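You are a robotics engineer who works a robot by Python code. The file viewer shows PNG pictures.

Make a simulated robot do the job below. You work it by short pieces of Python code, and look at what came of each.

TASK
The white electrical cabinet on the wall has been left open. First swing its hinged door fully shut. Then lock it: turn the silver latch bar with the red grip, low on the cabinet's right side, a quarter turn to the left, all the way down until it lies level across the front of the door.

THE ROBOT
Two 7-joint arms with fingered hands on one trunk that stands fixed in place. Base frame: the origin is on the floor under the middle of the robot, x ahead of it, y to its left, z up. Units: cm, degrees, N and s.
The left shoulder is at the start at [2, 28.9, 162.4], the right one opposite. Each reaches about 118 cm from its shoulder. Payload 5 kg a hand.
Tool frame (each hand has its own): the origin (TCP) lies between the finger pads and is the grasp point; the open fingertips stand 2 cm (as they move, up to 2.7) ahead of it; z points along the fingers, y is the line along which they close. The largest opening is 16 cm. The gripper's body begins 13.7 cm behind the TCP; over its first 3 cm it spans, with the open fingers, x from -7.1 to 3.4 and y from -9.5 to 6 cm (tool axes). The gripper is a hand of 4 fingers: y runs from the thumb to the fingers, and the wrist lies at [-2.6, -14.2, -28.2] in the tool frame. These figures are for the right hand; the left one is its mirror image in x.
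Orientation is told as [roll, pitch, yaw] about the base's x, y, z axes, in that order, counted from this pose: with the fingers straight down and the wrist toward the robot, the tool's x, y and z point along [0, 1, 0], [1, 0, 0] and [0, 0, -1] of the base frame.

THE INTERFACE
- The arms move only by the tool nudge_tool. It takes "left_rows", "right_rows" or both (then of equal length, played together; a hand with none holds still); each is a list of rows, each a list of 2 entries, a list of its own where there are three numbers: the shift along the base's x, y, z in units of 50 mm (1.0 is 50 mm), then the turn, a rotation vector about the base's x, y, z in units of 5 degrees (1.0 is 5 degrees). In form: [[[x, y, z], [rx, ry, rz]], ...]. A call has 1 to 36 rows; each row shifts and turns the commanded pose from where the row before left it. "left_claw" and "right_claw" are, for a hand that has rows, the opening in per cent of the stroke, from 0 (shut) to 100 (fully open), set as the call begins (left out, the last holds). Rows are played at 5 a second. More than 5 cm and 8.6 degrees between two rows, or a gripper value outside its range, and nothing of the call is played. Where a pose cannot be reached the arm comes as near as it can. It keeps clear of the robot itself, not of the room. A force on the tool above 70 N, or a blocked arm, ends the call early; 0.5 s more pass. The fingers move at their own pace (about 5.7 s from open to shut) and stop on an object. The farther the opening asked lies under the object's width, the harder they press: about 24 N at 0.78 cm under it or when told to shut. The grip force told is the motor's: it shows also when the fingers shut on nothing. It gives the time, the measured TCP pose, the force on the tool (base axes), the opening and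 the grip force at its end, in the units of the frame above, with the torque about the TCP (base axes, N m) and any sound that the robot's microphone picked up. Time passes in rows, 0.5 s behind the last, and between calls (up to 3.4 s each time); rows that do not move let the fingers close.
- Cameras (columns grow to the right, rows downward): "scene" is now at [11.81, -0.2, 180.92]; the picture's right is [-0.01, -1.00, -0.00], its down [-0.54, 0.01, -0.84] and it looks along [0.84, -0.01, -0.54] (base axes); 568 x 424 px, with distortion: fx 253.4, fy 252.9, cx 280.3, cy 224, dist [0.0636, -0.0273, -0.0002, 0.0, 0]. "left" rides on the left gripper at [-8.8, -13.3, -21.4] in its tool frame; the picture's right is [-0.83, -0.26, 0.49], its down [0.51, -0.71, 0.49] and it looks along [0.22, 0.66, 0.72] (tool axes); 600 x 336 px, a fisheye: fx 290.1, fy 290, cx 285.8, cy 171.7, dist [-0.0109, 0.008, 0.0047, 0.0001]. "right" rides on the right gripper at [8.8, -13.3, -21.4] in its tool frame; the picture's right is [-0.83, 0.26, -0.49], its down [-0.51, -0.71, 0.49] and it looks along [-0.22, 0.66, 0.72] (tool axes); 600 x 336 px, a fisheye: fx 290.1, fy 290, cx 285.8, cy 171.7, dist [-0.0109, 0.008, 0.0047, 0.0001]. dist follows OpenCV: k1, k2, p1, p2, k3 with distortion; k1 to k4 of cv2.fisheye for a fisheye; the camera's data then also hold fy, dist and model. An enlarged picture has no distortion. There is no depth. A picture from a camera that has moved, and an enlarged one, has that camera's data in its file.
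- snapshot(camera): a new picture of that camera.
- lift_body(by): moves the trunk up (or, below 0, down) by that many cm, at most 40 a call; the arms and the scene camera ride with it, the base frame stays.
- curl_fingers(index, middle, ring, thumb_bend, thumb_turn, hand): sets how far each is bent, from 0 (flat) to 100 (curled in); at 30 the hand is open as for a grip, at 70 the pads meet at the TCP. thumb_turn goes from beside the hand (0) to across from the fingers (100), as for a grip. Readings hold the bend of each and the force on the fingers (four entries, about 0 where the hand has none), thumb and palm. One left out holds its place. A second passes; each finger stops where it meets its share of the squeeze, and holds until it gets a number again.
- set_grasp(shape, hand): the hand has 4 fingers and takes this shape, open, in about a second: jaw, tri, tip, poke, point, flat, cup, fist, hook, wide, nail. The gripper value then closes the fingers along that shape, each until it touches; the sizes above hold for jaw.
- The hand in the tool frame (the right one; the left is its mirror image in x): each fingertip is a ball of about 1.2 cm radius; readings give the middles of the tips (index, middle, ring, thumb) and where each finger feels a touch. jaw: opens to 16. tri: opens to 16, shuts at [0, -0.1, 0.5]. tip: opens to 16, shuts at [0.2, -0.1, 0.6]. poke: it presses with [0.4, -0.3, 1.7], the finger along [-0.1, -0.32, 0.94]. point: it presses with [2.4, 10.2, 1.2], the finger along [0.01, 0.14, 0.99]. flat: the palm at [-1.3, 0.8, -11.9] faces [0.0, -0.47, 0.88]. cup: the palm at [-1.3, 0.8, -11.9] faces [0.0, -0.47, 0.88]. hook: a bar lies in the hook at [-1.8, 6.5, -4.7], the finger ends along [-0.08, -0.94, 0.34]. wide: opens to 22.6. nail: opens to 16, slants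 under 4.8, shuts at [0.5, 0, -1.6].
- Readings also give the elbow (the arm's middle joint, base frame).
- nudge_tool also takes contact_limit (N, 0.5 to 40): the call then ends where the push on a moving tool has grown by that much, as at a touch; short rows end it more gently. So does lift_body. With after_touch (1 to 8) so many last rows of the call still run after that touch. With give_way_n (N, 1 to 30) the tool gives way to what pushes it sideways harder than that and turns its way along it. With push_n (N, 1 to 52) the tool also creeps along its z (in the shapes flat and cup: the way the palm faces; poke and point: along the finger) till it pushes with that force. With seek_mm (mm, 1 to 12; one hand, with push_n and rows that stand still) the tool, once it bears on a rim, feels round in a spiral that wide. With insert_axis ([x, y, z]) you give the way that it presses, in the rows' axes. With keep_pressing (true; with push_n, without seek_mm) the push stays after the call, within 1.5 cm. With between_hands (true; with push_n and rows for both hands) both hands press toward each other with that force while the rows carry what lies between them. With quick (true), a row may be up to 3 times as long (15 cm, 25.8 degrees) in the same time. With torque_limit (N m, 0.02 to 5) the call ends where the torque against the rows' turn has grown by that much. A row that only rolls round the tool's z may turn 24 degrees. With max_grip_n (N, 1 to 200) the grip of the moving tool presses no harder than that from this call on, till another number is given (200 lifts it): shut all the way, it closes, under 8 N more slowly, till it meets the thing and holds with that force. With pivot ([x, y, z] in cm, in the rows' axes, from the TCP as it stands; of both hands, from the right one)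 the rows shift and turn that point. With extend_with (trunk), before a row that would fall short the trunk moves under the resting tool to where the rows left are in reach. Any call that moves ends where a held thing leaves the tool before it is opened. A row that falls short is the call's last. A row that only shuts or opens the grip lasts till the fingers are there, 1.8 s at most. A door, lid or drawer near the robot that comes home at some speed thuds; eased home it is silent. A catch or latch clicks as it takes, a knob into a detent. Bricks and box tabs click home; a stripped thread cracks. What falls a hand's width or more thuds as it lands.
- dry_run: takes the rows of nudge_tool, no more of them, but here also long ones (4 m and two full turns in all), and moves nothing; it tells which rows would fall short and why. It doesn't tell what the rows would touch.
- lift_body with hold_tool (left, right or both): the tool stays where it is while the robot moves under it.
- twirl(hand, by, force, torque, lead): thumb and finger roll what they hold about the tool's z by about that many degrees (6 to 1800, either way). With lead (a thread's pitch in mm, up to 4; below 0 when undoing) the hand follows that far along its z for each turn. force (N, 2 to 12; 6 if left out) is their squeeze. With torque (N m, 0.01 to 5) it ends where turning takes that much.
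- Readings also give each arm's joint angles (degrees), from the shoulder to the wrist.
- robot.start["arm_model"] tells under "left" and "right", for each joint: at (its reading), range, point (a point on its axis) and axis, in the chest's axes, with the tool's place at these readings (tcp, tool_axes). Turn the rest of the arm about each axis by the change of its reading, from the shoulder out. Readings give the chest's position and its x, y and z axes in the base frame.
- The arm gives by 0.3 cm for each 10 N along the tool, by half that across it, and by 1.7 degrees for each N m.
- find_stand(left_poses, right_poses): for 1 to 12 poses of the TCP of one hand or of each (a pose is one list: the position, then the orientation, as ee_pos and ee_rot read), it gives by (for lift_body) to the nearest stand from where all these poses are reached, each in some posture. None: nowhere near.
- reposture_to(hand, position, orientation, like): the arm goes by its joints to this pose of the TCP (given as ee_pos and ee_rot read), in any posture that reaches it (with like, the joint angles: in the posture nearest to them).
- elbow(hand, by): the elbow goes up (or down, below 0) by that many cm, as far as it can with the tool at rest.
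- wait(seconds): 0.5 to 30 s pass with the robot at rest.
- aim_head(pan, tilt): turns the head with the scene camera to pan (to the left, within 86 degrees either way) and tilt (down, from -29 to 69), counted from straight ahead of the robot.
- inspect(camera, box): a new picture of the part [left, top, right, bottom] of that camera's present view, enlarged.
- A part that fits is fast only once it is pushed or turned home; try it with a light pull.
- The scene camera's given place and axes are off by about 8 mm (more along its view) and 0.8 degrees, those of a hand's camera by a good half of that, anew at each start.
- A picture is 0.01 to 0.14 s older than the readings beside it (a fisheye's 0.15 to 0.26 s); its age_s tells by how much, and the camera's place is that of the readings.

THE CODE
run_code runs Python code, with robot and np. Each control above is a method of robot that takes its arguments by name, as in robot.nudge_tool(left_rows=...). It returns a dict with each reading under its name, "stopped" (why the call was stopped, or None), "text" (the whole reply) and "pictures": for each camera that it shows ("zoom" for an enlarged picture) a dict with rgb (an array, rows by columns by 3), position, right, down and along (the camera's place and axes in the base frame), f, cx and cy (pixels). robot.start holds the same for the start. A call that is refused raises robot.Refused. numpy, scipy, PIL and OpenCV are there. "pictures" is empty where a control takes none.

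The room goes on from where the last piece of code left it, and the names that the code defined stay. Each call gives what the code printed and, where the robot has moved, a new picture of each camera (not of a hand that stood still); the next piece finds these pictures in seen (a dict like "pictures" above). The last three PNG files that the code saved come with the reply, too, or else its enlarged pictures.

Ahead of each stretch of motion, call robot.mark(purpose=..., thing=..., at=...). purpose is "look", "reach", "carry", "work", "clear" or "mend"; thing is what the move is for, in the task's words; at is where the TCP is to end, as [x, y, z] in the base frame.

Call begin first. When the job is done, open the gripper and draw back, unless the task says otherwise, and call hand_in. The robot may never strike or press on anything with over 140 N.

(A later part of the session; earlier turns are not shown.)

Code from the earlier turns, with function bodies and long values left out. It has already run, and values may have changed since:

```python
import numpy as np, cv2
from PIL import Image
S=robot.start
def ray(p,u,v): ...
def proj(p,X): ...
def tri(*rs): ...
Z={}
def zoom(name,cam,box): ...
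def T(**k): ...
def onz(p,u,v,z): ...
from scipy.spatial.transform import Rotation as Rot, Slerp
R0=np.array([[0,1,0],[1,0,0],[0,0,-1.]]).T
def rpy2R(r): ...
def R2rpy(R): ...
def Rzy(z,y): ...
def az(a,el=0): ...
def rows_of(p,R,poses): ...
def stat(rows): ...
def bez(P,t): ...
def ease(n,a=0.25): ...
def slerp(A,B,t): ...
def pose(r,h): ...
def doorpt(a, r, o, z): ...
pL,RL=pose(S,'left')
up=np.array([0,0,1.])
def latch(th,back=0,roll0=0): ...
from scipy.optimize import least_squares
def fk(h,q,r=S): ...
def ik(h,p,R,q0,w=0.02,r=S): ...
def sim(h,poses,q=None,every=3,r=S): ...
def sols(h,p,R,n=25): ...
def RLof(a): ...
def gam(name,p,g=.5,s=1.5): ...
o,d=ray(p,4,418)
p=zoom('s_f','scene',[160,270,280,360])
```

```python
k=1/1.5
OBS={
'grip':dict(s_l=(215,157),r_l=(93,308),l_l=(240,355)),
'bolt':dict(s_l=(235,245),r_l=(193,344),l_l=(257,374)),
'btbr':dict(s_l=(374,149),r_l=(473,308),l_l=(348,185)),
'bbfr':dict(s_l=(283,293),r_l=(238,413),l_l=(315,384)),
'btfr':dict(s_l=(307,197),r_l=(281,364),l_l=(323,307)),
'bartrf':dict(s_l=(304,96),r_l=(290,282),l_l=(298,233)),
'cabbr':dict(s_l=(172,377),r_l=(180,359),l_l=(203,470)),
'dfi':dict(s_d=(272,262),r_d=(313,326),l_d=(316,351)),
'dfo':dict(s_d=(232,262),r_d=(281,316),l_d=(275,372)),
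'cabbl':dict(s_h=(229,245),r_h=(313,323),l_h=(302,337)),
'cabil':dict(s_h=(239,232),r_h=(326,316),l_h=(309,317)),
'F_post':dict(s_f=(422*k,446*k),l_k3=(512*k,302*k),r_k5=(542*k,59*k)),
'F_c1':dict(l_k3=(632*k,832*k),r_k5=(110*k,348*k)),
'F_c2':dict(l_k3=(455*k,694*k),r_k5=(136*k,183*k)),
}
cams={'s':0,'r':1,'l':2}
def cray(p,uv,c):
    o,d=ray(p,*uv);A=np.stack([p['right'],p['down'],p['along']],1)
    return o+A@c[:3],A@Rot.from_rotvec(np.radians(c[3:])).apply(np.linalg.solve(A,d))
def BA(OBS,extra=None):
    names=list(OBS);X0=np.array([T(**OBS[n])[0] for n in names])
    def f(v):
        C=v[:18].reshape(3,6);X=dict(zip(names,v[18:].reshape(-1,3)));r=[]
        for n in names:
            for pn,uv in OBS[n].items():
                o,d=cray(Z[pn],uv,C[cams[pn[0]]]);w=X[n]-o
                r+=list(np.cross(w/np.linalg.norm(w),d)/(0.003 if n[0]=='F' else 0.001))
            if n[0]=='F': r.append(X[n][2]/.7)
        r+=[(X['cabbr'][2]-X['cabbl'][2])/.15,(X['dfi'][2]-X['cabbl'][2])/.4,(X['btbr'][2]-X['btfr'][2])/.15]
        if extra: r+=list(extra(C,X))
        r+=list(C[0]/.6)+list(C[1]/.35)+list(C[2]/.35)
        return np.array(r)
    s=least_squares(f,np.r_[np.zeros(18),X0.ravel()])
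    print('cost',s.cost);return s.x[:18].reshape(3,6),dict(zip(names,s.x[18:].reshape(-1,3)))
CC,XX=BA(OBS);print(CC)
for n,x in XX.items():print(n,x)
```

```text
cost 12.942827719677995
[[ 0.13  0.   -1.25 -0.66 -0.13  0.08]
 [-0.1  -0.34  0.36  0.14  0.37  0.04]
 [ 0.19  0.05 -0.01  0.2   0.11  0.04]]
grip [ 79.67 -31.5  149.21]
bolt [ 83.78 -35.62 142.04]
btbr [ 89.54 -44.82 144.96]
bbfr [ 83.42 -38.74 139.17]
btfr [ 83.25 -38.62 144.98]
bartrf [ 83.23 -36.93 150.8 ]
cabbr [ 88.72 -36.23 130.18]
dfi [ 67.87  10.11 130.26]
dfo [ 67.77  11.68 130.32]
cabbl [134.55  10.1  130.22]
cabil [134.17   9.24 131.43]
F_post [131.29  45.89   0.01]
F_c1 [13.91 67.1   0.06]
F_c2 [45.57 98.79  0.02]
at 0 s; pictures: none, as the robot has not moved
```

```python
H=np.array([134.2,10.3,0])
WL=np.array([2.6,-14.2,-28.2])
def Rz(a): return Rot.from_euler('z',a,degrees=True).as_matrix()
def Rx(a): return Rot.from_euler('x',a,degrees=True).as_matrix()
def Ryr(yaw,phi): return Rz(yaw)@Rx(-phi)@R0
def sm(t): t=np.clip(t,0,1);return t*t*(3-2*t)
tipL=np.array([0.4,9.2,0.55]);zc=159;rc=59
Re=Ryr(42,80)
pre=doorpt(0,rc,1.4+1.2+3.5,zc)-Re@tipL
w0=pL+RL@WL;w1=pre+Re@WL;print(w0,w1,pre)
def mk(t):
    R=Ryr(42*(1-(1-t)**3)+25*t*(1-t),80*t**1.6)
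    w=bez([w0,[37,11,196],[37,16,174],w1],t)
    return w-R@WL,R
path1=[mk(t) for t in ease(20)]
# hand model (left, open jaw): boxes for fingers, palm, thumb
def box(a,b,n=5): return np.array(np.meshgrid(*[np.linspace(a[i],b[i],n) for i in range(3)])).reshape(3,-1).T
G=np.vstack([box([-2.6,7.8,-9],[6.4,11.7,1.8]),box([-3.9,-9.5,-20],[8,11,-9]),box([-3,-10.7,-10],[3,-6,1.8])])
def worst(w):
    sh=np.array([2.1,28.9,162.4]);d=np.linalg.norm(w-sh);u=(w-sh)/d;a=(44.8**2-41.4**2+d*d)/(2*d);r=np.sqrt(44.8**2-a*a);m=np.array([-1,1,0])/2**.5
    return 53.2/2**.5-((sh+a*u)@m+r*np.sqrt(1-(m@u)**2))
q=np.array(S['left_joint angles'])
for i,(p,R) in enumerate(path1):
    X=p+G@R.T
    dd=np.hypot(np.maximum(66.7-X[:,0],0),np.maximum(np.maximum(X[:,1]-11.7,9.8-X[:,1]),0)).min()
    dh=(np.sqrt((X[:,0]-71)**2+np.maximum(np.maximum(X[:,1]-16,11-X[:,1]),0)**2+np.maximum(np.maximum(166.5-X[:,2],X[:,2]-182),0)**2)-.8).min()
    q,e=ik('left',p,R,q);pts=fk('left',q)[2];el=pts[3]
    print(i,'tip',(p+R@tipL).round(0),'door',round(dd,1),'handle',round(dh,1),'elb',el.round(0),'wall',round((53.2-el[1]+el[0])/2**.5,1),'worst',round(worst(pts[5]),1),q.round(0))
def RLof(a): return Ryr(42+6*a/45,80+10*a/45)
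path3=[(doorpt(a,rc,2.6,zc)-RLof(a)@tipL,RLof(a)) for a in np.linspace(0,47,12)]
for p,R in path3:
    q,e=ik('left',p,R,q);pts=fk('left',q)[2];el=pts[3];print((p+R@tipL).round(0),el.round(0),round(worst(pts[5]),1),q.round(0),round(e,1))
rows=rows_of(pL,RL,path1+path3);print(stat(rows),robot.dry_run(left_rows=rows)['text'])
```

```text
[ 35.68  13.08 209.13] [ 38.61  22.07 161.83] [ 68.05  10.59 159.49]
0 tip [ 59.  11. 180.] door 5.0 handle 8.6 elb [ 18.  49. 199.] wall 15.5 worst 12.4 [ 158.   31.   72.  102.  115.   85. -114.]
1 tip [ 59.  12. 179.] door 4.7 handle 8.4 elb [ 18.  49. 199.] wall 15.4 worst 12.4 [ 158.   31.   71.  103.  115.   85. -111.]
2 tip [ 59.  14. 178.] door 4.3 handle 7.8 elb [ 18.  49. 199.] wall 15.2 worst 12.6 [ 159.   31.   69.  105.  114.   85. -106.]
3 tip [ 60.  15. 176.] door 4.2 handle 7.5 elb [ 17.  49. 199.] wall 15.0 worst 12.7 [159.  31.  67. 107. 113.  85. -99.]
4 tip [ 60.  17. 173.] door 4.8 handle 7.1 elb [ 17.  49. 199.] wall 14.9 worst 13.0 [160.  31.  65. 111. 112.  84. -90.]
5 tip [ 60.  18. 171.] door 5.7 handle 6.6 elb [ 17.  50. 199.] wall 14.9 worst 13.4 [160.  31.  63. 114. 110.  82. -80.]
6 tip [ 61.  19. 168.] door 6.2 handle 6.0 elb [ 18.  50. 199.] wall 15.0 worst 13.9 [159.  32.  60. 118. 107.  79. -71.]
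7 tip [ 61.  19. 165.] door 6.1 handle 5.5 elb [ 18.  50. 198.] wall 15.3 worst 14.5 [158.  32.  58. 121. 103.  76. -61.]
8 tip [ 63.  20. 163.] door 5.5 handle 5.5 elb [ 19.  50. 198.] wall 15.7 worst 15.3 [157.  32.  56. 125.  98.  72. -52.]
9 tip [ 64.  20. 160.] door 4.8 handle 5.6 elb [ 20.  51. 197.] wall 16.3 worst 16.1 [155.  32.  55. 128.  91.  69. -42.]
10 tip [ 66.  20. 159.] door 4.6 handle 5.6 elb [ 22.  51. 196.] wall 17.0 worst 17.0 [153.  33.  53. 131.  82.  67. -32.]
11 tip [ 68.  19. 157.] door 4.3 handle 5.6 elb [ 24.  52. 194.] wall 17.7 worst 17.8 [149.  34.  52. 133.  72.  66. -22.]
12 tip [ 70.  19. 156.] door 3.9 handle 5.6 elb [ 25.  53. 192.] wall 18.4 worst 18.3 [145.  35.  51. 135.  61.  66. -13.]
13 tip [ 71.  18. 156.] door 3.5 handle 5.5 elb [ 27.  54. 190.] wall 18.8 worst 18.5 [141.  37.  51. 137.  49.  67.  -4.]
14 tip [ 73.  18. 156.] door 3.0 handle 5.3 elb [ 29.  55. 187.] wall 19.0 worst 18.2 [136.  39.  51. 138.  37.  68.   3.]
15 tip [ 74.  17. 157.] door 2.7 handle 4.9 elb [ 30.  56. 184.] wall 18.8 worst 17.5 [132.  41.  51. 138.  26.  70.   9.]
16 tip [ 75.  17. 158.] door 2.5 handle 4.4 elb [ 30.  58. 182.] wall 18.5 worst 16.7 [128.  43.  51. 138.  18.  70.  13.]
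17 tip [ 75.  16. 158.] door 2.4 handle 4.0 elb [ 31.  58. 180.] wall 18.2 worst 16.0 [126.  44.  51. 138.  12.  71.  16.]
18 tip [ 75.  16. 159.] door 2.4 handle 3.7 elb [ 31.  59. 180.] wall 17.9 worst 15.5 [124.  45.  51. 138.   8.  71.  18.]
19 tip [ 75.  16. 159.] door 2.5 handle 3.6 elb [ 31.  59. 179.] wall 17.9 worst 15.4 [124.  45.  51. 138.   7.  71.  18.]
[ 75.  13. 159.] [ 34.  55. 180.] 19.8 [123.  40.  54. 137.   9.  75.  20.] 0.0
[ 75.   8. 159.] [ 37.  51. 180.] 25.7 [120.  33.  57. 135.  11.  80.  22.] 0.0
[ 75.   4. 159.] [ 40.  46. 180.] 31.2 [118.  26.  60. 132.  13.  84.  24.] 0.0
[ 76.  -0. 159.] [ 42.  41. 180.] 36.1 [116.  19.  62. 127.  15.  87.  25.] 0.0
[ 77.  -5. 159.] [ 43.  36. 179.] 40.4 [114.  13.  64. 122.  16.  89.  25.] 0.0
[ 78.  -9. 159.] [ 44.  32. 178.] 44.0 [113.   8.  65. 115.  17.  89.  25.] 0.0
[ 80. -13. 159.] [ 44.  28. 177.] 46.9 [111.   3.  66. 108.  18.  88.  25.] 0.0
[ 82. -17. 159.] [ 45.  24. 176.] 49.2 [109.  -2.  67. 100.  18.  87.  24.] 0.0
[ 84. -21. 159.] [ 44.  20. 174.] 51.3 [107.  -7.  67.  92.  18.  84.  23.] 0.0
[ 86. -24. 159.] [ 44.  16. 172.] 53.4 [105. -12.  67.  82.  18.  81.  22.] 0.0
[ 89. -28. 159.] [ 43.  12. 170.] 55.8 [103. -18.  67.  71.  18.  77.  21.] 0.0
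[ 92. -31. 159.] [ 42.   8. 167.] 58.3 [ 98. -23.  68.  57.  15.  71.  18.] 0.1
(32, np.float64(4.49), np.float64(7.49)) every row is in reach
left fingertips at the last pose, as now bent (base frame): [[91.7, -31.1, 160.6], [91.8, -31.1, 157.6], [91.5, -30.6, 154.7], [79.3, -44.7, 159.5]]
at 0 s; pictures: scene
```

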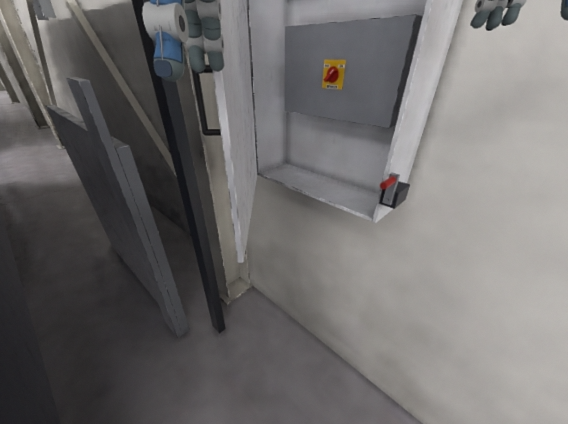

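```python
def show(r,h='left'):
    print('stopped',r['stopped'],'t',r['t'])
    for l in r['text'].split('\n'):
        if not l.startswith('right' if h=='left' else 'left'): print(l)
robot.mark(purpose='reach',thing='hinged door of the electrical cabinet',at=pre.round(1).tolist())
r=robot.nudge_tool(left_rows=rows_of(pL,RL,path1));show(r)
cmd=path1[-1]
```

```text
stopped None t 5.4
t: 5.4
left_ee_pos: [67.85, 10.67, 159.55]
left_ee_rot: [-79.9, 0.0, 42.2]
left_wrist_force: [-0.7, 0.2, 0.1]
left_wrist_torque: [0.0, 0.01, 0.01]
left_gripper_width: 15.97
left_grasp_force: 0.2
left_shape: jaw
left_bend: [30.0, 30.0, 30.0, 30.0, 97.0]
left_finger forces: [0.0, 0.0, 0.0, 0.0, 0.1, 0.1]
left_fingertips: [[-1.13, 9.12, 0.49], [1.85, 9.22, 0.56], [4.88, 9.29, 0.04], [0.07, -9.31, 0.27]]
left_joint angles: [123.1, 46.3, 53.4, 140.1, 7.6, 73.0, 16.6]
left_elbow: [30.37, 59.31, 178.5]
left joints allow a turn about the tool's z of: [340.0, -240.0]
trunk travel left (down, up): [-62.5, 6.5]
chest position: [0.98, 0.14, 162.35]
chest axes: [[1.0, 0.0, -0.0061], [0.0, 1.0, -0.0004], [0.0061, 0.0004, 1.0]]
head pan, tilt: [-0.9, 32.5]
at 5 s; pictures: scene, left
```

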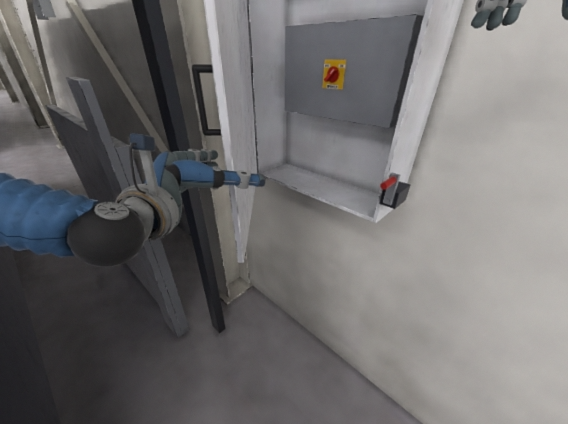

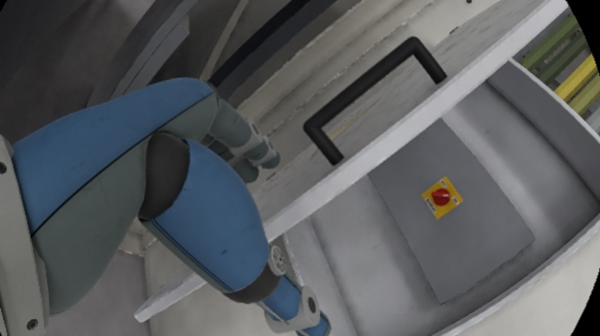

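```python
zoom('l_d2','left',[110,285,170,336]);zoom('l_g2','left',[280,20,460,180]);zoom('s_g2','scene',[150,50,280,195]);
p,R=pose(r,'left');tips=p+np.array(r['left_fingertips'])@R.T;print(tips,proj(Z['s_g2'],tips))
```

```text
l_d2 {'position': array([ 44.93,  16.3 , 171.75]), 'right': array([ 0.23, -0.64,  0.74]), 'down': array([-0.26, -0.77, -0.58]), 'along': array([ 0.94, -0.06, -0.34]), 'f': 1702.1, 'cx': 1362.6, 'cy': -710.4, 'age_s': 0.196, 'rgb': (600, 600, 3)}
l_g2 {'position': array([ 44.93,  16.3 , 171.75]), 'right': array([ 0.23, -0.64,  0.74]), 'down': array([-0.26, -0.77, -0.58]), 'along': array([ 0.94, -0.06, -0.34]), 'f': 754.1, 'cx': 16.3, 'cy': 541.7, 'age_s': 0.196, 'rgb': (600, 600, 3)}
s_g2 {'position': array([ 11.92,  -0.07, 180.94]), 'right': array([-0.01, -1.  ,  0.  ]), 'down': array([-0.54,  0.01, -0.84]), 'along': array([ 0.84, -0.01, -0.54]), 'f': 753.2, 'cx': 475.0, 'cy': 506.2, 'age_s': 0.048, 'rgb': (421, 568, 3)}
[[ 75.06  16.29 160.58]
 [ 74.83  16.7  157.63]
 [ 74.18  17.52 154.74]
 [ 61.12   4.23 159.43]] [[270.79 305.63]
 [270.54 339.97]
 [264.44 374.18]
 [403.2  384.09]]
at 5 s; pictures: l_d2.png, l_g2.png, s_g2.png
```

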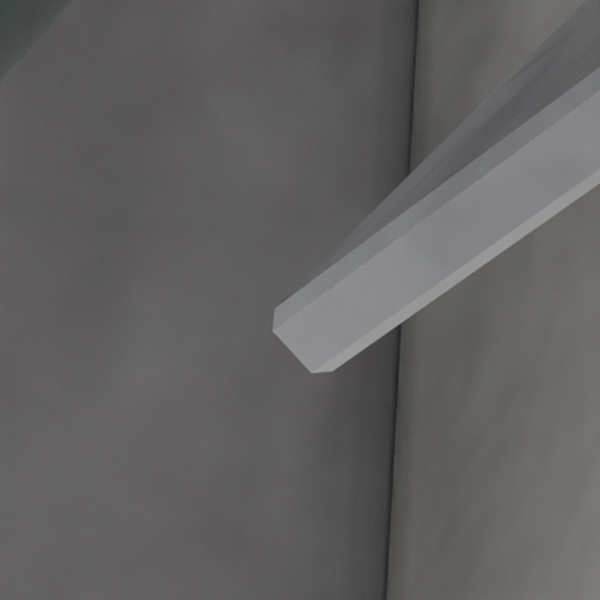

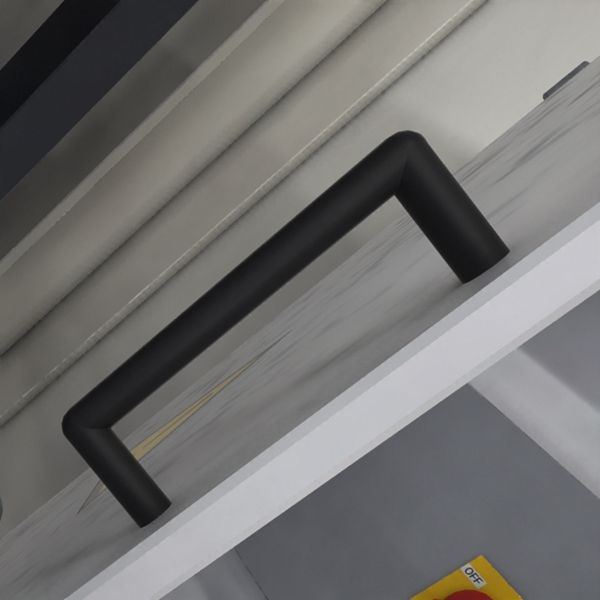

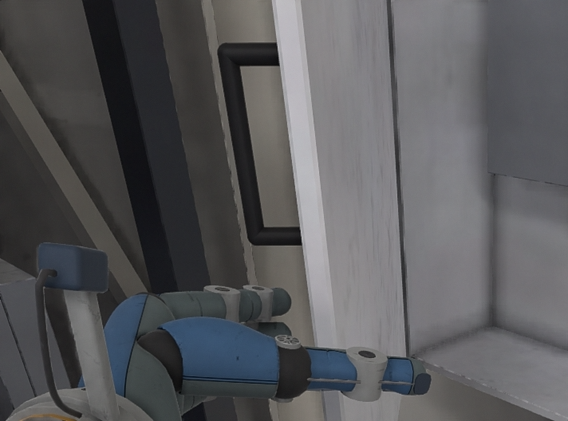

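```python
OBS['dfi']['l_d2']=(319,376);OBS['dfo']['l_d2']=(270,322)
OBS['hb']=dict(s_g2=(257,237),l_g2=(85,427))
OBS['ht']=dict(s_g2=(230,55),l_g2=(404,160))
KN=[('s_g2',(277,302),tips[0].copy()),('s_g2',(413,377),tips[3].copy())]
def extra(C,X):
    o_=[]
    for pn,uv,P in KN:
        o,d=cray(Z[pn],uv,C[cams[pn[0]]]);o_+=list(np.cross(P-o,d)/.25)
    o_+=list((X['hb']-X['ht'])[:2]/.1)
    return o_
CC,XX=BA(OBS,extra);print(CC)
for n,x in XX.items():print(n,x)
def RLof(a): return Ryr(42-6*a/45,80+8*a/45)
q=np.array(r['left_joint angles'])
path3=[(doorpt(a,rc,2.6,zc+1*a/45)-RLof(a)@tipL,RLof(a)) for a in np.linspace(0,47,12)]
sim('left',path3,q,r=r)
print(robot.dry_run(left_rows=rows_of(*cmd,path3))['text'])
```

```text
cost 17.833900801107553
[[-0.26  0.03 -1.38 -0.77 -0.07  0.13]
 [-0.52 -0.28  0.32  0.03  0.25  0.08]
 [ 0.08  0.32  0.07  0.11  0.16  0.15]]
grip [ 79.21 -31.09 149.22]
bolt [ 83.28 -35.18 142.07]
btbr [ 88.99 -44.34 144.98]
bbfr [ 82.91 -38.29 139.22]
btfr [ 82.75 -38.17 145.01]
bartrf [ 82.75 -36.5  150.8 ]
cabbr [ 88.17 -35.79 130.26]
dfi [ 67.45  10.39 130.35]
dfo [ 67.37  11.93 130.45]
cabbl [133.73  10.27 130.29]
cabil [133.38   9.42 131.48]
F_post [130.61  46.19   0.06]
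F_c1 [13.36 67.62  0.08]
F_c2 [45.04 99.27  0.04]
hb [ 70.66  16.02 166.89]
ht [ 70.69  16.05 178.89]
0 [ 68.   7. 159.] [121.  40.  56. 137.   9.  75.  18.] 0.0 elb [ 34.  56. 179.] wr [ 39.  19. 162.]
3 [ 69.  -6. 160.] [116.  23.  62. 128.  13.  83.  22.] 0.0 elb [ 41.  44. 179.] wr [ 40.   7. 161.]
6 [ 72. -18. 160.] [112.   9.  66. 112.  14.  81.  22.] 0.0 elb [ 44.  33. 177.] wr [ 44.  -5. 160.]
9 [ 79. -29. 160.] [107.  -4.  67.  90.  13.  71.  21.] 0.0 elb [ 45.  23. 174.] wr [ 50. -15. 159.]
11 [ 84. -36. 160.] [103. -12.  67.  71.  12.  61.  20.] 0.0 elb [ 44.  16. 171.] wr [ 56. -21. 159.]
every row is in reach
left fingertips at the last pose, as now bent (base frame): [[91.7, -31.1, 161.7], [91.8, -31.0, 158.7], [91.5, -30.4, 155.8], [76.7, -41.7, 160.6]]
at 5 s; pictures: scene
```

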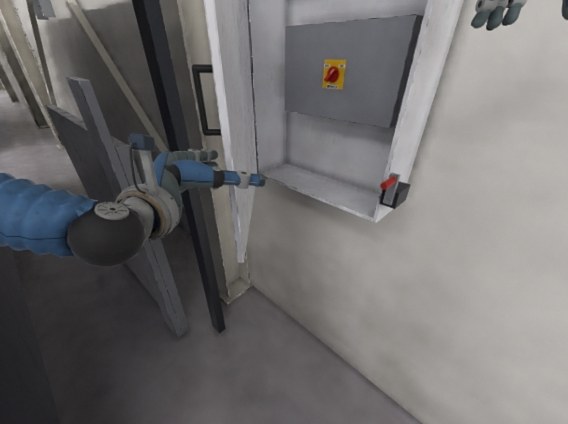

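```python
H=np.array([133.5,10.4,0])
tip0=cmd[0]+cmd[1]@tipL
v=tip0-H;oo=2.7;rc=np.sqrt(v[0]**2+v[1]**2-oo**2);a0=-np.degrees(np.arctan2(v[1],-v[0])-np.arctan2(oo,rc));print(rc,a0,doorpt(a0,rc,oo,zc),tip0)
def dpose(a):
    f=np.clip((a-a0)/(40-a0),0,1);R=Ryr(42-5*f,80+8*f)
    return doorpt(a,rc,oo,zc+2.2*f)-R@tipL,R
path=[dpose(a0+(40-a0)*t) for t in ease(36)]
rows=rows_of(*cmd,path);print(stat(rows))
robot.mark(purpose='work',thing='hinged door of the electrical cabinet',at=dpose(45.3)[0].round(1).tolist())
r=robot.nudge_tool(left_rows=rows);show(r);cmd=path[-1];print(cmd[0])
zoom('r_c','right',[120,110,300,260]);zoom('s_c','scene',[310,60,450,240]);
```

```text
58.54570863863552 -3.235477410755207 [ 75.2  16.4 159. ] [ 75.2  16.4 159. ]
(36, np.float64(1.61), np.float64(0.35))
stopped None t 13.7
t: 13.7
left_ee_pos: [79.06, -30.17, 161.74]
left_ee_rot: [-87.7, 0.0, 37.1]
left_wrist_force: [-0.4, 0.5, 0.6]
left_wrist_torque: [-0.01, -0.03, -0.04]
left_gripper_width: 15.96
left_grasp_force: 0.1
left_shape: jaw
left_bend: [30.0, 30.0, 30.0, 30.0, 97.0]
left_finger forces: [0.0, 0.0, 0.0, 0.1, 0.0, 0.0]
left_fingertips: [[-1.12, 9.24, 0.54], [1.85, 9.22, 0.56], [4.88, 9.29, 0.04], [0.07, -9.31, 0.27]]
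left_joint angles: [108.4, -3.8, 68.4, 91.1, 13.8, 72.6, 21.2]
left_elbow: [44.29, 22.49, 174.99]
left joints allow a turn about the tool's z of: [280.0, -280.0]
trunk travel left (down, up): [-62.5, 6.5]
chest position: [1.14, -0.48, 162.12]
chest axes: [[1.0, 0.0, -0.0072], [0.0, 1.0, 0.0025], [0.0072, -0.0025, 1.0]]
head pan, tilt: [-0.9, 32.5]
[ 79.25 -30.27 161.62]
r_c {'position': array([ 50.28, -31.01, 208.22]), 'right': array([ 0.26, -0.84,  0.48]), 'down': array([-0.71, -0.51, -0.49]), 'along': array([ 0.66, -0.22, -0.72]), 'f': 832.6, 'cx': 557.8, 'cy': 252.9, 'age_s': 0.208, 'rgb': (600, 600, 3)}
s_c {'position': array([ 12.11,  -0.61, 180.84]), 'right': array([-0.02, -1.  , -0.  ]), 'down': array([-0.54,  0.01, -0.84]), 'along': array([ 0.84, -0.01, -0.54]), 'f': 603.7, 'cx': 51.6, 'cy': 382.9, 'age_s': 0.03, 'rgb': (421, 568, 3)}
at 14 s; pictures: scene, left, r_c.png, s_c.png
```

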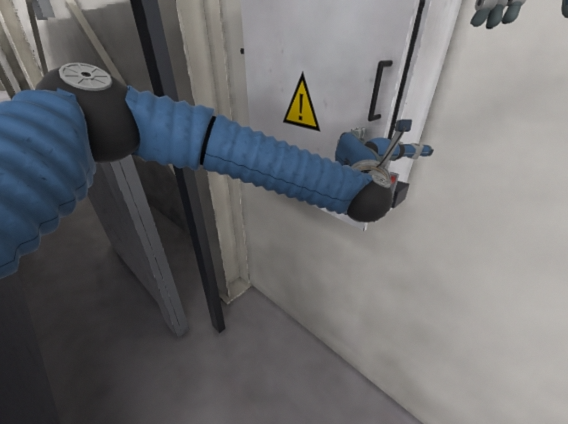

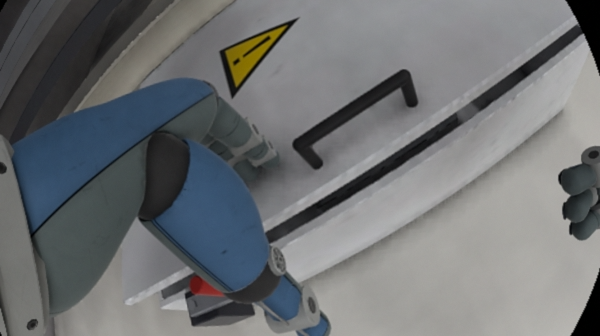

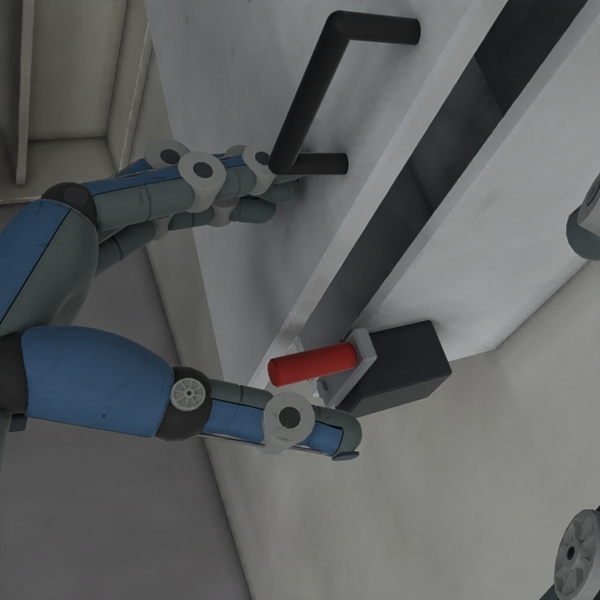

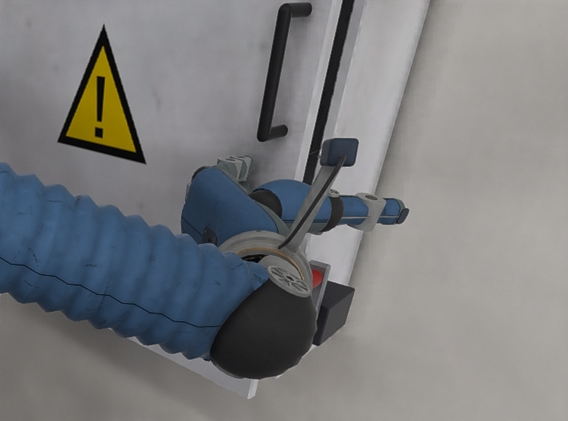

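```python
As=list(np.arange(40.4,44.01,.4))+list(np.arange(44.2,47.5,.2))
path=[dpose(a) for a in As]
robot.mark(purpose='work',thing='hinged door of the electrical cabinet',at=dpose(45.3)[0].round(1).tolist())
r=robot.nudge_tool(left_rows=rows_of(*cmd,path),contact_limit=8);show(r)
p,R=pose(r,'left');tips=p+np.array(r['left_fingertips'])@R.T;print(tips)
zoom('r_c','right',[170,110,300,240]);zoom('s_c','scene',[350,20,470,130]);zoom('l_c','left',[130,250,270,336]);
```

```text
stopped stopped in row 22 (left hand): the force on the tool changed by as much as was asked; the commanded pose now lies on the row's line, as far along as the tool got t 18.5
t: 18.5
left_ee_pos: [82.72, -34.53, 161.67]
left_ee_rot: [-87.3, 0.0, 38.6]
left_wrist_force: [-4.2, 1.9, 0.1]
left_wrist_torque: [0.03, 0.01, 0.32]
left_gripper_width: 16.01
left_grasp_force: 0.1
left_shape: jaw
left_bend: [30.0, 30.0, 30.0, 30.0, 97.0]
left_finger forces: [0.1, 3.8, 0.1, 0.0, 0.0, 0.1]
left_fingertips: [[-1.12, 9.24, 0.54], [1.98, 9.07, 0.73], [4.88, 9.29, 0.04], [0.07, -9.31, 0.27]]
left_touch: [-, [1.17, 9.54, 2.04], -, -]
left_joint angles: [106.6, -10.4, 68.4, 78.3, 15.9, 67.9, 18.9]
left_elbow: [43.81, 17.63, 173.67]
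left joints allow a turn about the tool's z of: [270.0, -270.0]
trunk travel left (down, up): [-62.5, 6.5]
chest position: [1.24, -0.47, 162.24]
chest axes: [[1.0, -0.0002, -0.0069], [0.0002, 1.0, 0.0029], [0.0069, -0.0029, 1.0]]
head pan, tilt: [-0.9, 32.5]
heard: click
stopped in row 22 (left hand): the force on the tool changed by as much as was asked; the commanded pose now lies on the row's line, as far along as the tool got
[[ 90.31 -29.23 162.76]
 [ 90.21 -29.37 159.66]
 [ 89.86 -28.59 156.79]
 [ 75.61 -40.55 161.59]]
r_c {'position': array([ 50.34, -31.06, 208.17]), 'right': array([ 0.26, -0.84,  0.48]), 'down': array([-0.71, -0.5 , -0.49]), 'along': array([ 0.65, -0.22, -0.72]), 'f': 1240.1, 'cx': 536.1, 'cy': 284.0, 'age_s': 0.203, 'rgb': (600, 600, 3)}
s_c {'position': array([ 12.07,  -0.67, 180.84]), 'right': array([-0.02, -1.  , -0.  ]), 'down': array([-0.54,  0.01, -0.84]), 'along': array([ 0.84, -0.01, -0.54]), 'f': 999.4, 'cx': -212.5, 'cy': 781.7, 'age_s': 0.026, 'rgb': (421, 568, 3)}
l_c {'position': array([ 59.34, -26.32, 171.5 ]), 'right': array([ 0.12, -0.57,  0.81]), 'down': array([-0.26, -0.81, -0.53]), 'along': array([ 0.96, -0.15, -0.25]), 'f': 955.2, 'cx': 653.1, 'cy': -177.3, 'age_s': 0.207, 'rgb': (600, 600, 3)}
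at 19 s; pictures: scene, left, r_c.png, s_c.png, l_c.png
```

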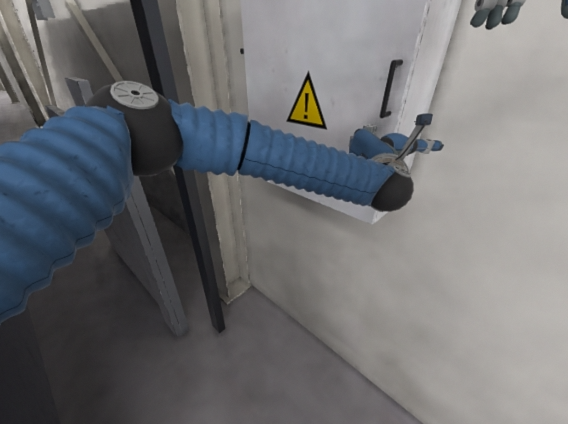

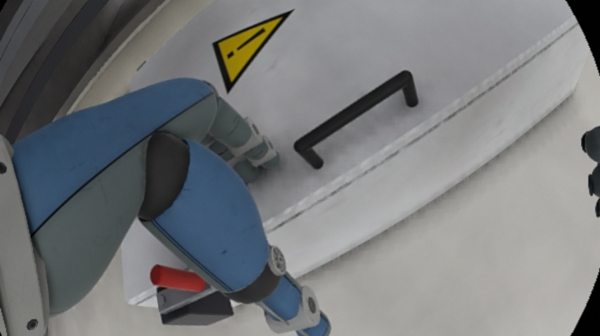

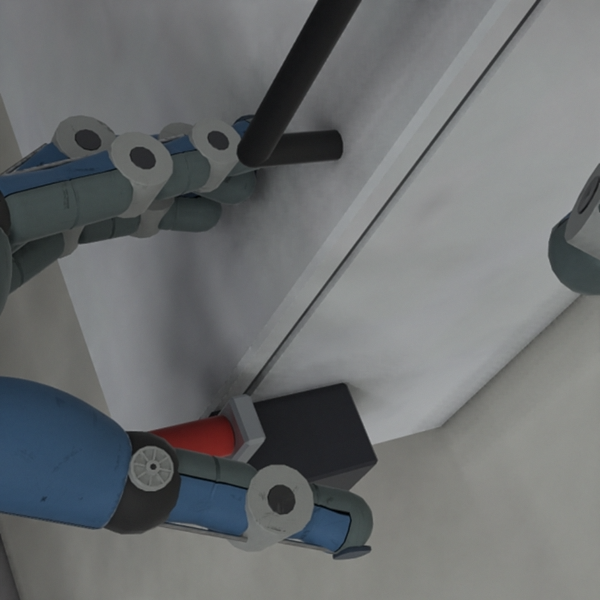

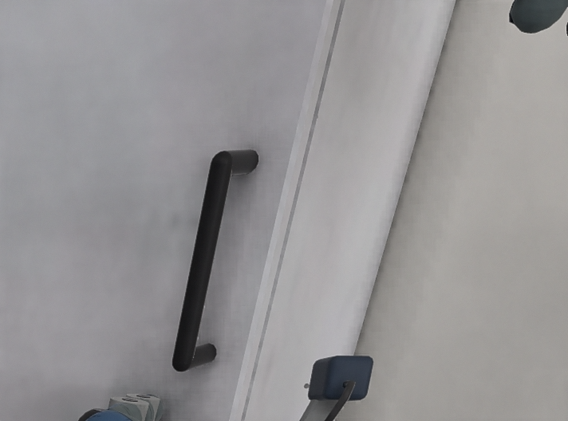

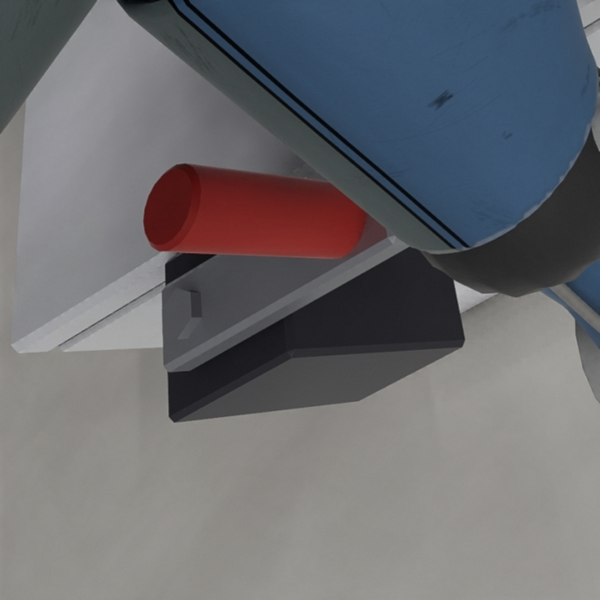

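```python
for n,uv in dict(grip=(168,207),bolt=(183,313),btbr=(465,344),bbfr=(173,422),btfr=(290,355),cabbr=(66,351)).items(): OBS[n]['l_c']=uv
OBS['gbase']=dict(s_l=(273,118),r_l=(256,270),l_l=(265,263))
CC,XX=BA(OBS,extra);print(CC)
left=XX['cabbl']-XX['cabbr'];left[2]=0;left/=np.linalg.norm(left);nin=np.cross(left,up);print(left,nin,np.degrees(np.arctan2(nin[1],nin[0])))
B=np.stack([left,nin,up],1)
for n,x in XX.items():print(n,x,(x-XX['bolt'])@B)
touch=p+R@np.array([1.17,9.54,2.04]);print('touch',touch,(touch-XX['bolt'])@B)
for n in ('grip','bolt'):
    for pn,uv in OBS[n].items():
        o,d=cray(Z[pn],uv,CC[cams[pn[0]]]);print(n,pn,np.linalg.norm(np.cross(XX[n]-o,d)).round(2))
print('grip dia',62/1781*((XX['grip']-Z['r_l']['position'])@Z['r_l']['along']))
```

```text
cost 25.03137828510361
[[-0.31  0.14 -1.44 -0.69  0.03  0.  ]
 [-0.4  -0.34  0.19  0.1   0.45  0.  ]
 [ 0.05  0.38  0.07  0.27  0.19  0.03]]
[0.7  0.71 0.  ] [ 0.71 -0.7   0.  ] -44.61674218346995
grip [ 79.46 -31.27 149.14] [ 0.07 -5.97  7.13]
bolt [ 83.66 -35.52 142.01] [0. 0. 0.]
btbr [ 89.35 -44.66 144.91] [-2.5  10.47  2.9 ]
bbfr [ 83.24 -38.58 139.12] [-2.47  1.85 -2.89]
btfr [ 83.07 -38.42 144.94] [-2.47  1.62  2.93]
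bartrf [ 83.05 -36.75 150.76] [-1.3   0.43  8.75]
cabbr [ 88.63 -36.18 130.06] [  3.02   4.   -11.95]
dfi [ 67.69  10.31 130.07] [ 21.42 -43.56 -11.94]
dfo [ 67.62  11.87 130.16] [ 22.47 -44.7  -11.85]
cabbl [134.4   10.21 130.09] [ 68.19   4.   -11.92]
cabil [134.04   9.36 131.29] [ 67.33   4.34 -10.72]
F_post [131.04  45.71  -0.01] [  91.1   -23.32 -142.02]
F_c1 [13.86 67.01  0.06] [  23.95 -121.7  -141.95]
F_c2 [45.51 98.61  0.02] [  68.69 -121.36 -141.99]
hb [ 70.61  16.04 166.88] [ 27.54 -45.5   24.87]
ht [ 70.64  16.09 178.88] [ 27.6  -45.51  36.86]
gbase [ 83.61 -35.64 149.39] [-0.12  0.05  7.38]
touch [ 91.41 -30.13 160.41] [ 9.29  1.73 18.39]
grip s_l 0.02
grip r_l 0.04
grip l_l 0.1
grip l_c 0.03
bolt s_l 0.1
bolt r_l 0.1
bolt l_l 0.03
bolt l_c 0.05
grip dia 2.153103445847923
at 19 s; pictures: none, as the robot has not moved
```

```python
bolt=XX['bolt'].copy();RG=7.15;gT=np.array([0.3,0.1,0])
def latch(th,depth=-3.6,roll0=90):
    t=np.radians(th);r_=np.radians(th+roll0);R=Rzy(nin,np.cos(r_)*up+np.sin(r_)*left)
    return bolt+RG*(np.cos(t)*up+np.sin(t)*left)+depth*nin-R@gT,R
aa=np.linspace(44,47,61);a_=aa[np.argmin([np.linalg.norm(dpose(a)[0]-np.array([.19,-.1,-.1])-p) for a in aa])];cmd=dpose(a_);print(a_,cmd[0],p)
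g,Rg=latch(0);print(g,R2rpy(Rg))
path=[(bez([cmd[0],cmd[0]-3.2*nin-0.5*up,g+7*up-0.6*nin,g],t),slerp(cmd[1],Rg,sm(t))) for t in ease(17)]
for P,Q in path: print(((P+Q@tipL)-bolt)@B)
turn=[latch(t) for t in np.linspace(7.8,94,12)]
print(robot.dry_run(left_rows=rows_of(*cmd,path+turn))['text'])
sim('left',path+turn,r=r);
```

```text
45.55 [ 82.9  -34.61 161.62] [ 82.72 -34.53 161.67]
[ 81.02 -33.06 149.46] [-90.     0.    45.38]
[ 9.14  0.61 19.17]
[ 9.14  0.35 19.12]
[ 9.14 -0.06 18.98]
[ 9.14 -0.58 18.7 ]
[ 9.15 -1.16 18.24]
[ 9.15 -1.66 17.64]
[ 9.15 -2.09 16.9 ]
[ 9.15 -2.45 16.04]
[ 9.14 -2.73 15.05]
[ 9.13 -2.95 13.95]
[ 9.13 -3.1  12.74]
[ 9.12 -3.18 11.41]
[ 9.11 -3.2   9.99]
[ 9.1  -3.16  8.74]
[ 9.1  -3.11  7.81]
[ 9.1  -3.07  7.24]
[ 9.1  -3.05  7.05]
every row is in reach
left fingertips at the last pose, as now bent (base frame): [[86.8, -27.8, 132.4], [84.9, -30.0, 132.6], [82.3, -31.6, 132.8], [86.9, -27.4, 151.0]]
0 [ 83. -35. 162.] [106. -10.  68.  77.  14.  65.  20.] 0.0 elb [ 45.  18. 173.] wr [ 54. -21. 160.]
3 [ 82. -34. 161.] [106.  -9.  68.  80.  14.  67.  21.] 0.0 elb [ 45.  18. 173.] wr [ 54. -20. 159.]
6 [ 81. -33. 159.] [104. -10.  67.  81.  13.  72.  22.] 0.0 elb [ 45.  18. 172.] wr [ 52. -20. 157.]
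9 [ 81. -33. 156.] [102. -12.  65.  80.  12.  76.  24.] 0.0 elb [ 45.  16. 170.] wr [ 51. -22. 154.]
12 [ 81. -33. 152.] [ 98. -14.  63.  77.  10.  79.  26.] 0.0 elb [ 45.  14. 167.] wr [ 51. -23. 150.]
15 [ 81. -33. 150.] [ 96. -16.  62.  74.   9.  79.  27.] 0.0 elb [ 45.  13. 165.] wr [ 51. -23. 147.]
18 [ 82. -32. 149.] [ 94. -12.  69.  76.  14.  74.  31.] 0.0 elb [ 45.  16. 164.] wr [ 52. -22. 151.]
21 [ 84. -30. 148.] [91. -6. 78. 77. 23. 66. 36.] 0.0 elb [ 47.  21. 163.] wr [ 55. -19. 155.]
24 [ 86. -28. 146.] [87. -1. 87. 77. 35. 56. 38.] 0.0 elb [ 47.  25. 160.] wr [ 59. -15. 157.]
27 [ 86. -28. 143.] [82.  3. 94. 74. 49. 47. 37.] 0.0 elb [ 47.  27. 156.] wr [ 64. -10. 157.]
28 [ 86. -28. 142.] [80.  4. 97. 73. 55. 44. 36.] 0.0 elb [ 47.  28. 155.] wr [ 65.  -9. 156.]
at 19 s; pictures: scene
```

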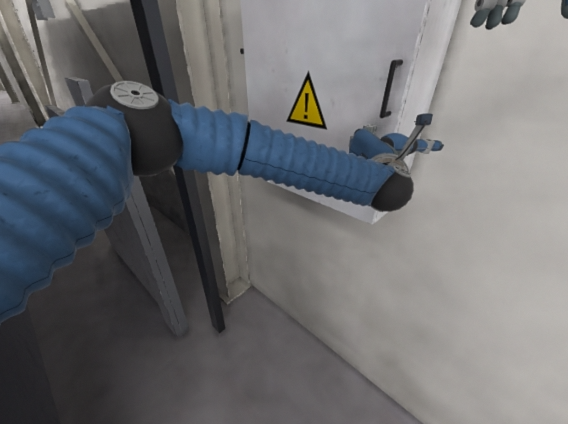

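```python
robot.mark(purpose='reach',thing='red grip of the latch bar',at=g.round(1).tolist())
r=robot.nudge_tool(left_rows=rows_of(*cmd,path),left_claw=35);show(r);cmd=path[-1];print(cmd[0])
p,R=pose(r,'left');tips=p+np.array(r['left_fingertips'])@R.T;print((tips-bolt)@B)
zoom('r_e','right',[150,160,270,260]);zoom('l_e','left',[215,130,375,280]);
print(proj(Z['r_e'],tips),proj(Z['l_e'],tips))
print(proj(Z['r_e'],np.array([XX['grip'],XX['gbase']])),proj(Z['l_e'],np.array([XX['grip'],XX['gbase']])))
```

```text
stopped None t 24.0
t: 24.0
left_ee_pos: [80.81, -33.04, 149.43]
left_ee_rot: [-89.6, 0.1, 45.6]
left_wrist_force: [0.2, -0.2, -0.2]
left_wrist_torque: [-0.04, -0.01, -0.02]
left_gripper_width: 5.66
left_grasp_force: 0.1
left_shape: jaw
left_bend: [56.0, 56.0, 56.0, 56.0, 100.0]
left_finger forces: [0.1, 0.1, 0.0, 0.0, 0.0, 0.0]
left_fingertips: [[-1.07, 3.95, 0.62], [1.96, 3.99, 0.58], [4.78, 4.11, -0.07], [-0.03, -4.21, 0.48]]
left_joint angles: [96.8, -15.7, 61.7, 76.3, 9.8, 80.4, 27.7]
left_elbow: [44.1, 13.87, 165.7]
left joints allow a turn about the tool's z of: [360.0, -260.0]
trunk travel left (down, up): [-62.5, 6.5]
chest position: [1.29, -0.5, 162.24]
chest axes: [[1.0, 0.0, -0.0073], [0.0, 1.0, 0.0031], [0.0073, -0.0031, 1.0]]
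head pan, tilt: [-0.9, 32.5]
[ 81.02 -33.06 149.46]
[[ 3.72 -3.16  8.48]
 [ 3.75 -3.22  5.45]
 [ 3.87 -3.89  2.63]
 [-4.44 -3.27  7.45]]
r_e {'position': array([ 50.46, -30.98, 208.11]), 'right': array([ 0.26, -0.84,  0.48]), 'down': array([-0.71, -0.51, -0.49]), 'along': array([ 0.65, -0.22, -0.72]), 'f': 1274.2, 'cx': 669.2, 'cy': 109.9, 'age_s': 0.212, 'rgb': (600, 600, 3)}
l_e {'position': array([ 56.35, -27.52, 158.37]), 'right': array([ 0.17, -0.53,  0.83]), 'down': array([-0.15, -0.85, -0.51]), 'along': array([ 0.97, -0.04, -0.23]), 'f': 1005.2, 'cx': 263.4, 'cy': 170.7, 'age_s': 0.215, 'rgb': (600, 600, 3)}
[[279.89 196.04]
 [263.11 221.61]
 [236.71 245.04]
 [325.63 353.72]] [[257.84 256.58]
 [170.73 305.1 ]
 [ 80.07 338.55]
 [306.4  541.83]]
[[240.71 285.65]
 [358.31 259.35]] [[192.68 348.13]
 [315.06 425.23]]
at 24 s; pictures: scene, left, r_e.png, l_e.png
```

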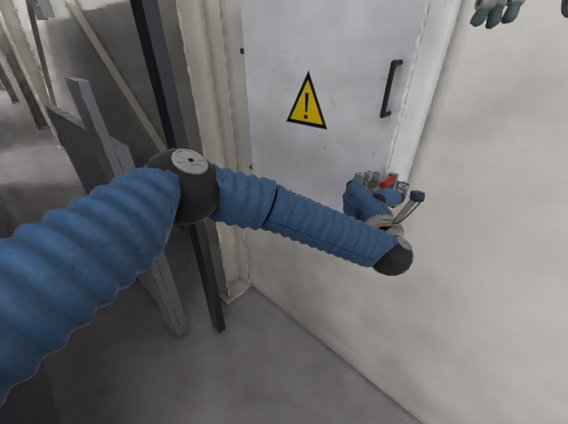

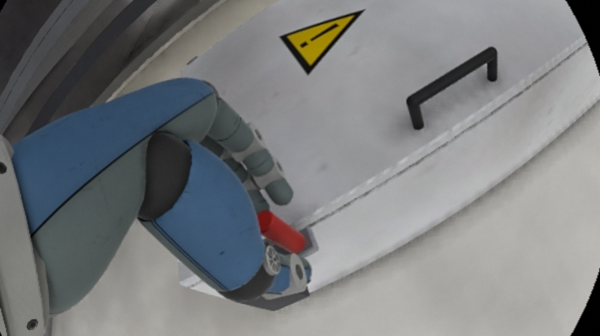

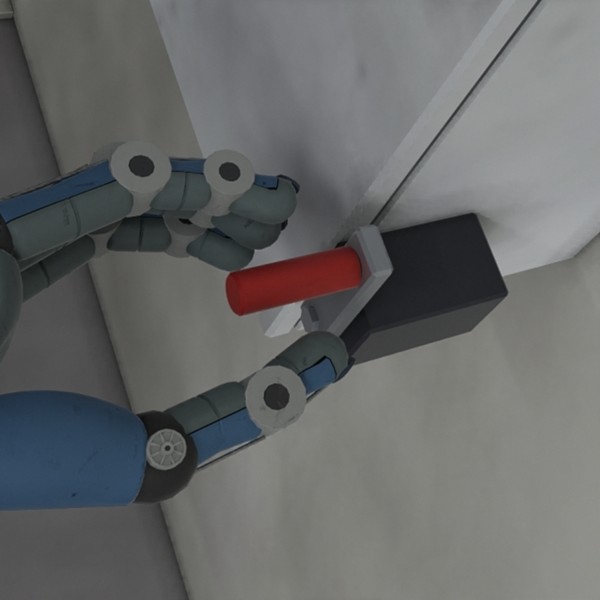

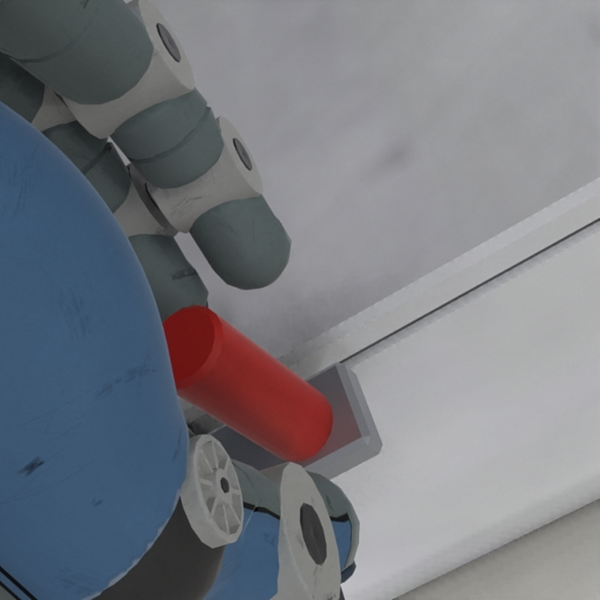

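```python
zero=[[0,0,0],[0,0,0]]
r=robot.nudge_tool(left_rows=[zero],left_claw=0,max_grip_n=16);show(r)
p,R=pose(r,'left');tips=p+np.array(r['left_fingertips'])@R.T;print((tips-bolt)@B)
zoom('r_e','right',[150,160,270,260]);zoom('l_e','left',[215,130,375,280]);
```

```text
stopped None t 26.9
t: 26.9
left_ee_pos: [80.77, -33.11, 149.54]
left_ee_rot: [-89.5, 0.0, 45.5]
left_wrist_force: [0.4, 0.3, 0.6]
left_mean force: [0.05, 0.07, -0.04]
left_wrist_torque: [0.0, 0.02, 0.04]
left_gripper_width: 1.09
left_grasp_force: 10.5
left_shape: jaw
left_bend: [67.0, 68.0, 70.0, 67.0, 100.0]
left_finger forces: [7.1, 3.7, 0.0, 0.0, 9.5, 0.0]
left_fingertips: [[-0.97, 1.77, 0.66], [1.87, 1.64, 0.62], [4.84, 1.3, 0.05], [0.03, -1.9, 0.39]]
left_touch: [[-0.51, 0.94, 0.68], [1.22, 0.97, 0.56], -, [0.12, -0.8, 0.37]]
left_joint angles: [96.8, -15.7, 61.8, 76.2, 9.9, 80.4, 27.6]
left_elbow: [44.09, 13.58, 165.87]
left joints allow a turn about the tool's z of: [360.0, -260.0]
trunk travel left (down, up): [-62.5, 6.5]
chest position: [1.08, -0.48, 162.35]
chest axes: [[1.0, -0.0001, -0.0071], [0.0001, 1.0, 0.0034], [0.0071, -0.0034, 1.0]]
head pan, tilt: [-0.9, 32.5]
[[ 1.46 -3.08  8.49]
 [ 1.33 -3.15  5.65]
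 [ 0.99 -3.74  2.69]
 [-2.21 -3.35  7.5 ]]
r_e {'position': array([ 50.17, -31.13, 208.21]), 'right': array([ 0.26, -0.84,  0.49]), 'down': array([-0.71, -0.5 , -0.49]), 'along': array([ 0.65, -0.22, -0.72]), 'f': 1274.2, 'cx': 669.2, 'cy': 109.9, 'age_s': 0.209, 'rgb': (600, 600, 3)}
l_e {'position': array([ 56.29, -27.51, 158.44]), 'right': array([ 0.17, -0.53,  0.83]), 'down': array([-0.15, -0.85, -0.51]), 'along': array([ 0.97, -0.04, -0.22]), 'f': 1005.2, 'cx': 263.4, 'cy': 170.7, 'age_s': 0.212, 'rgb': (600, 600, 3)}
at 27 s; pictures: scene, left, r_e.png, l_e.png
```

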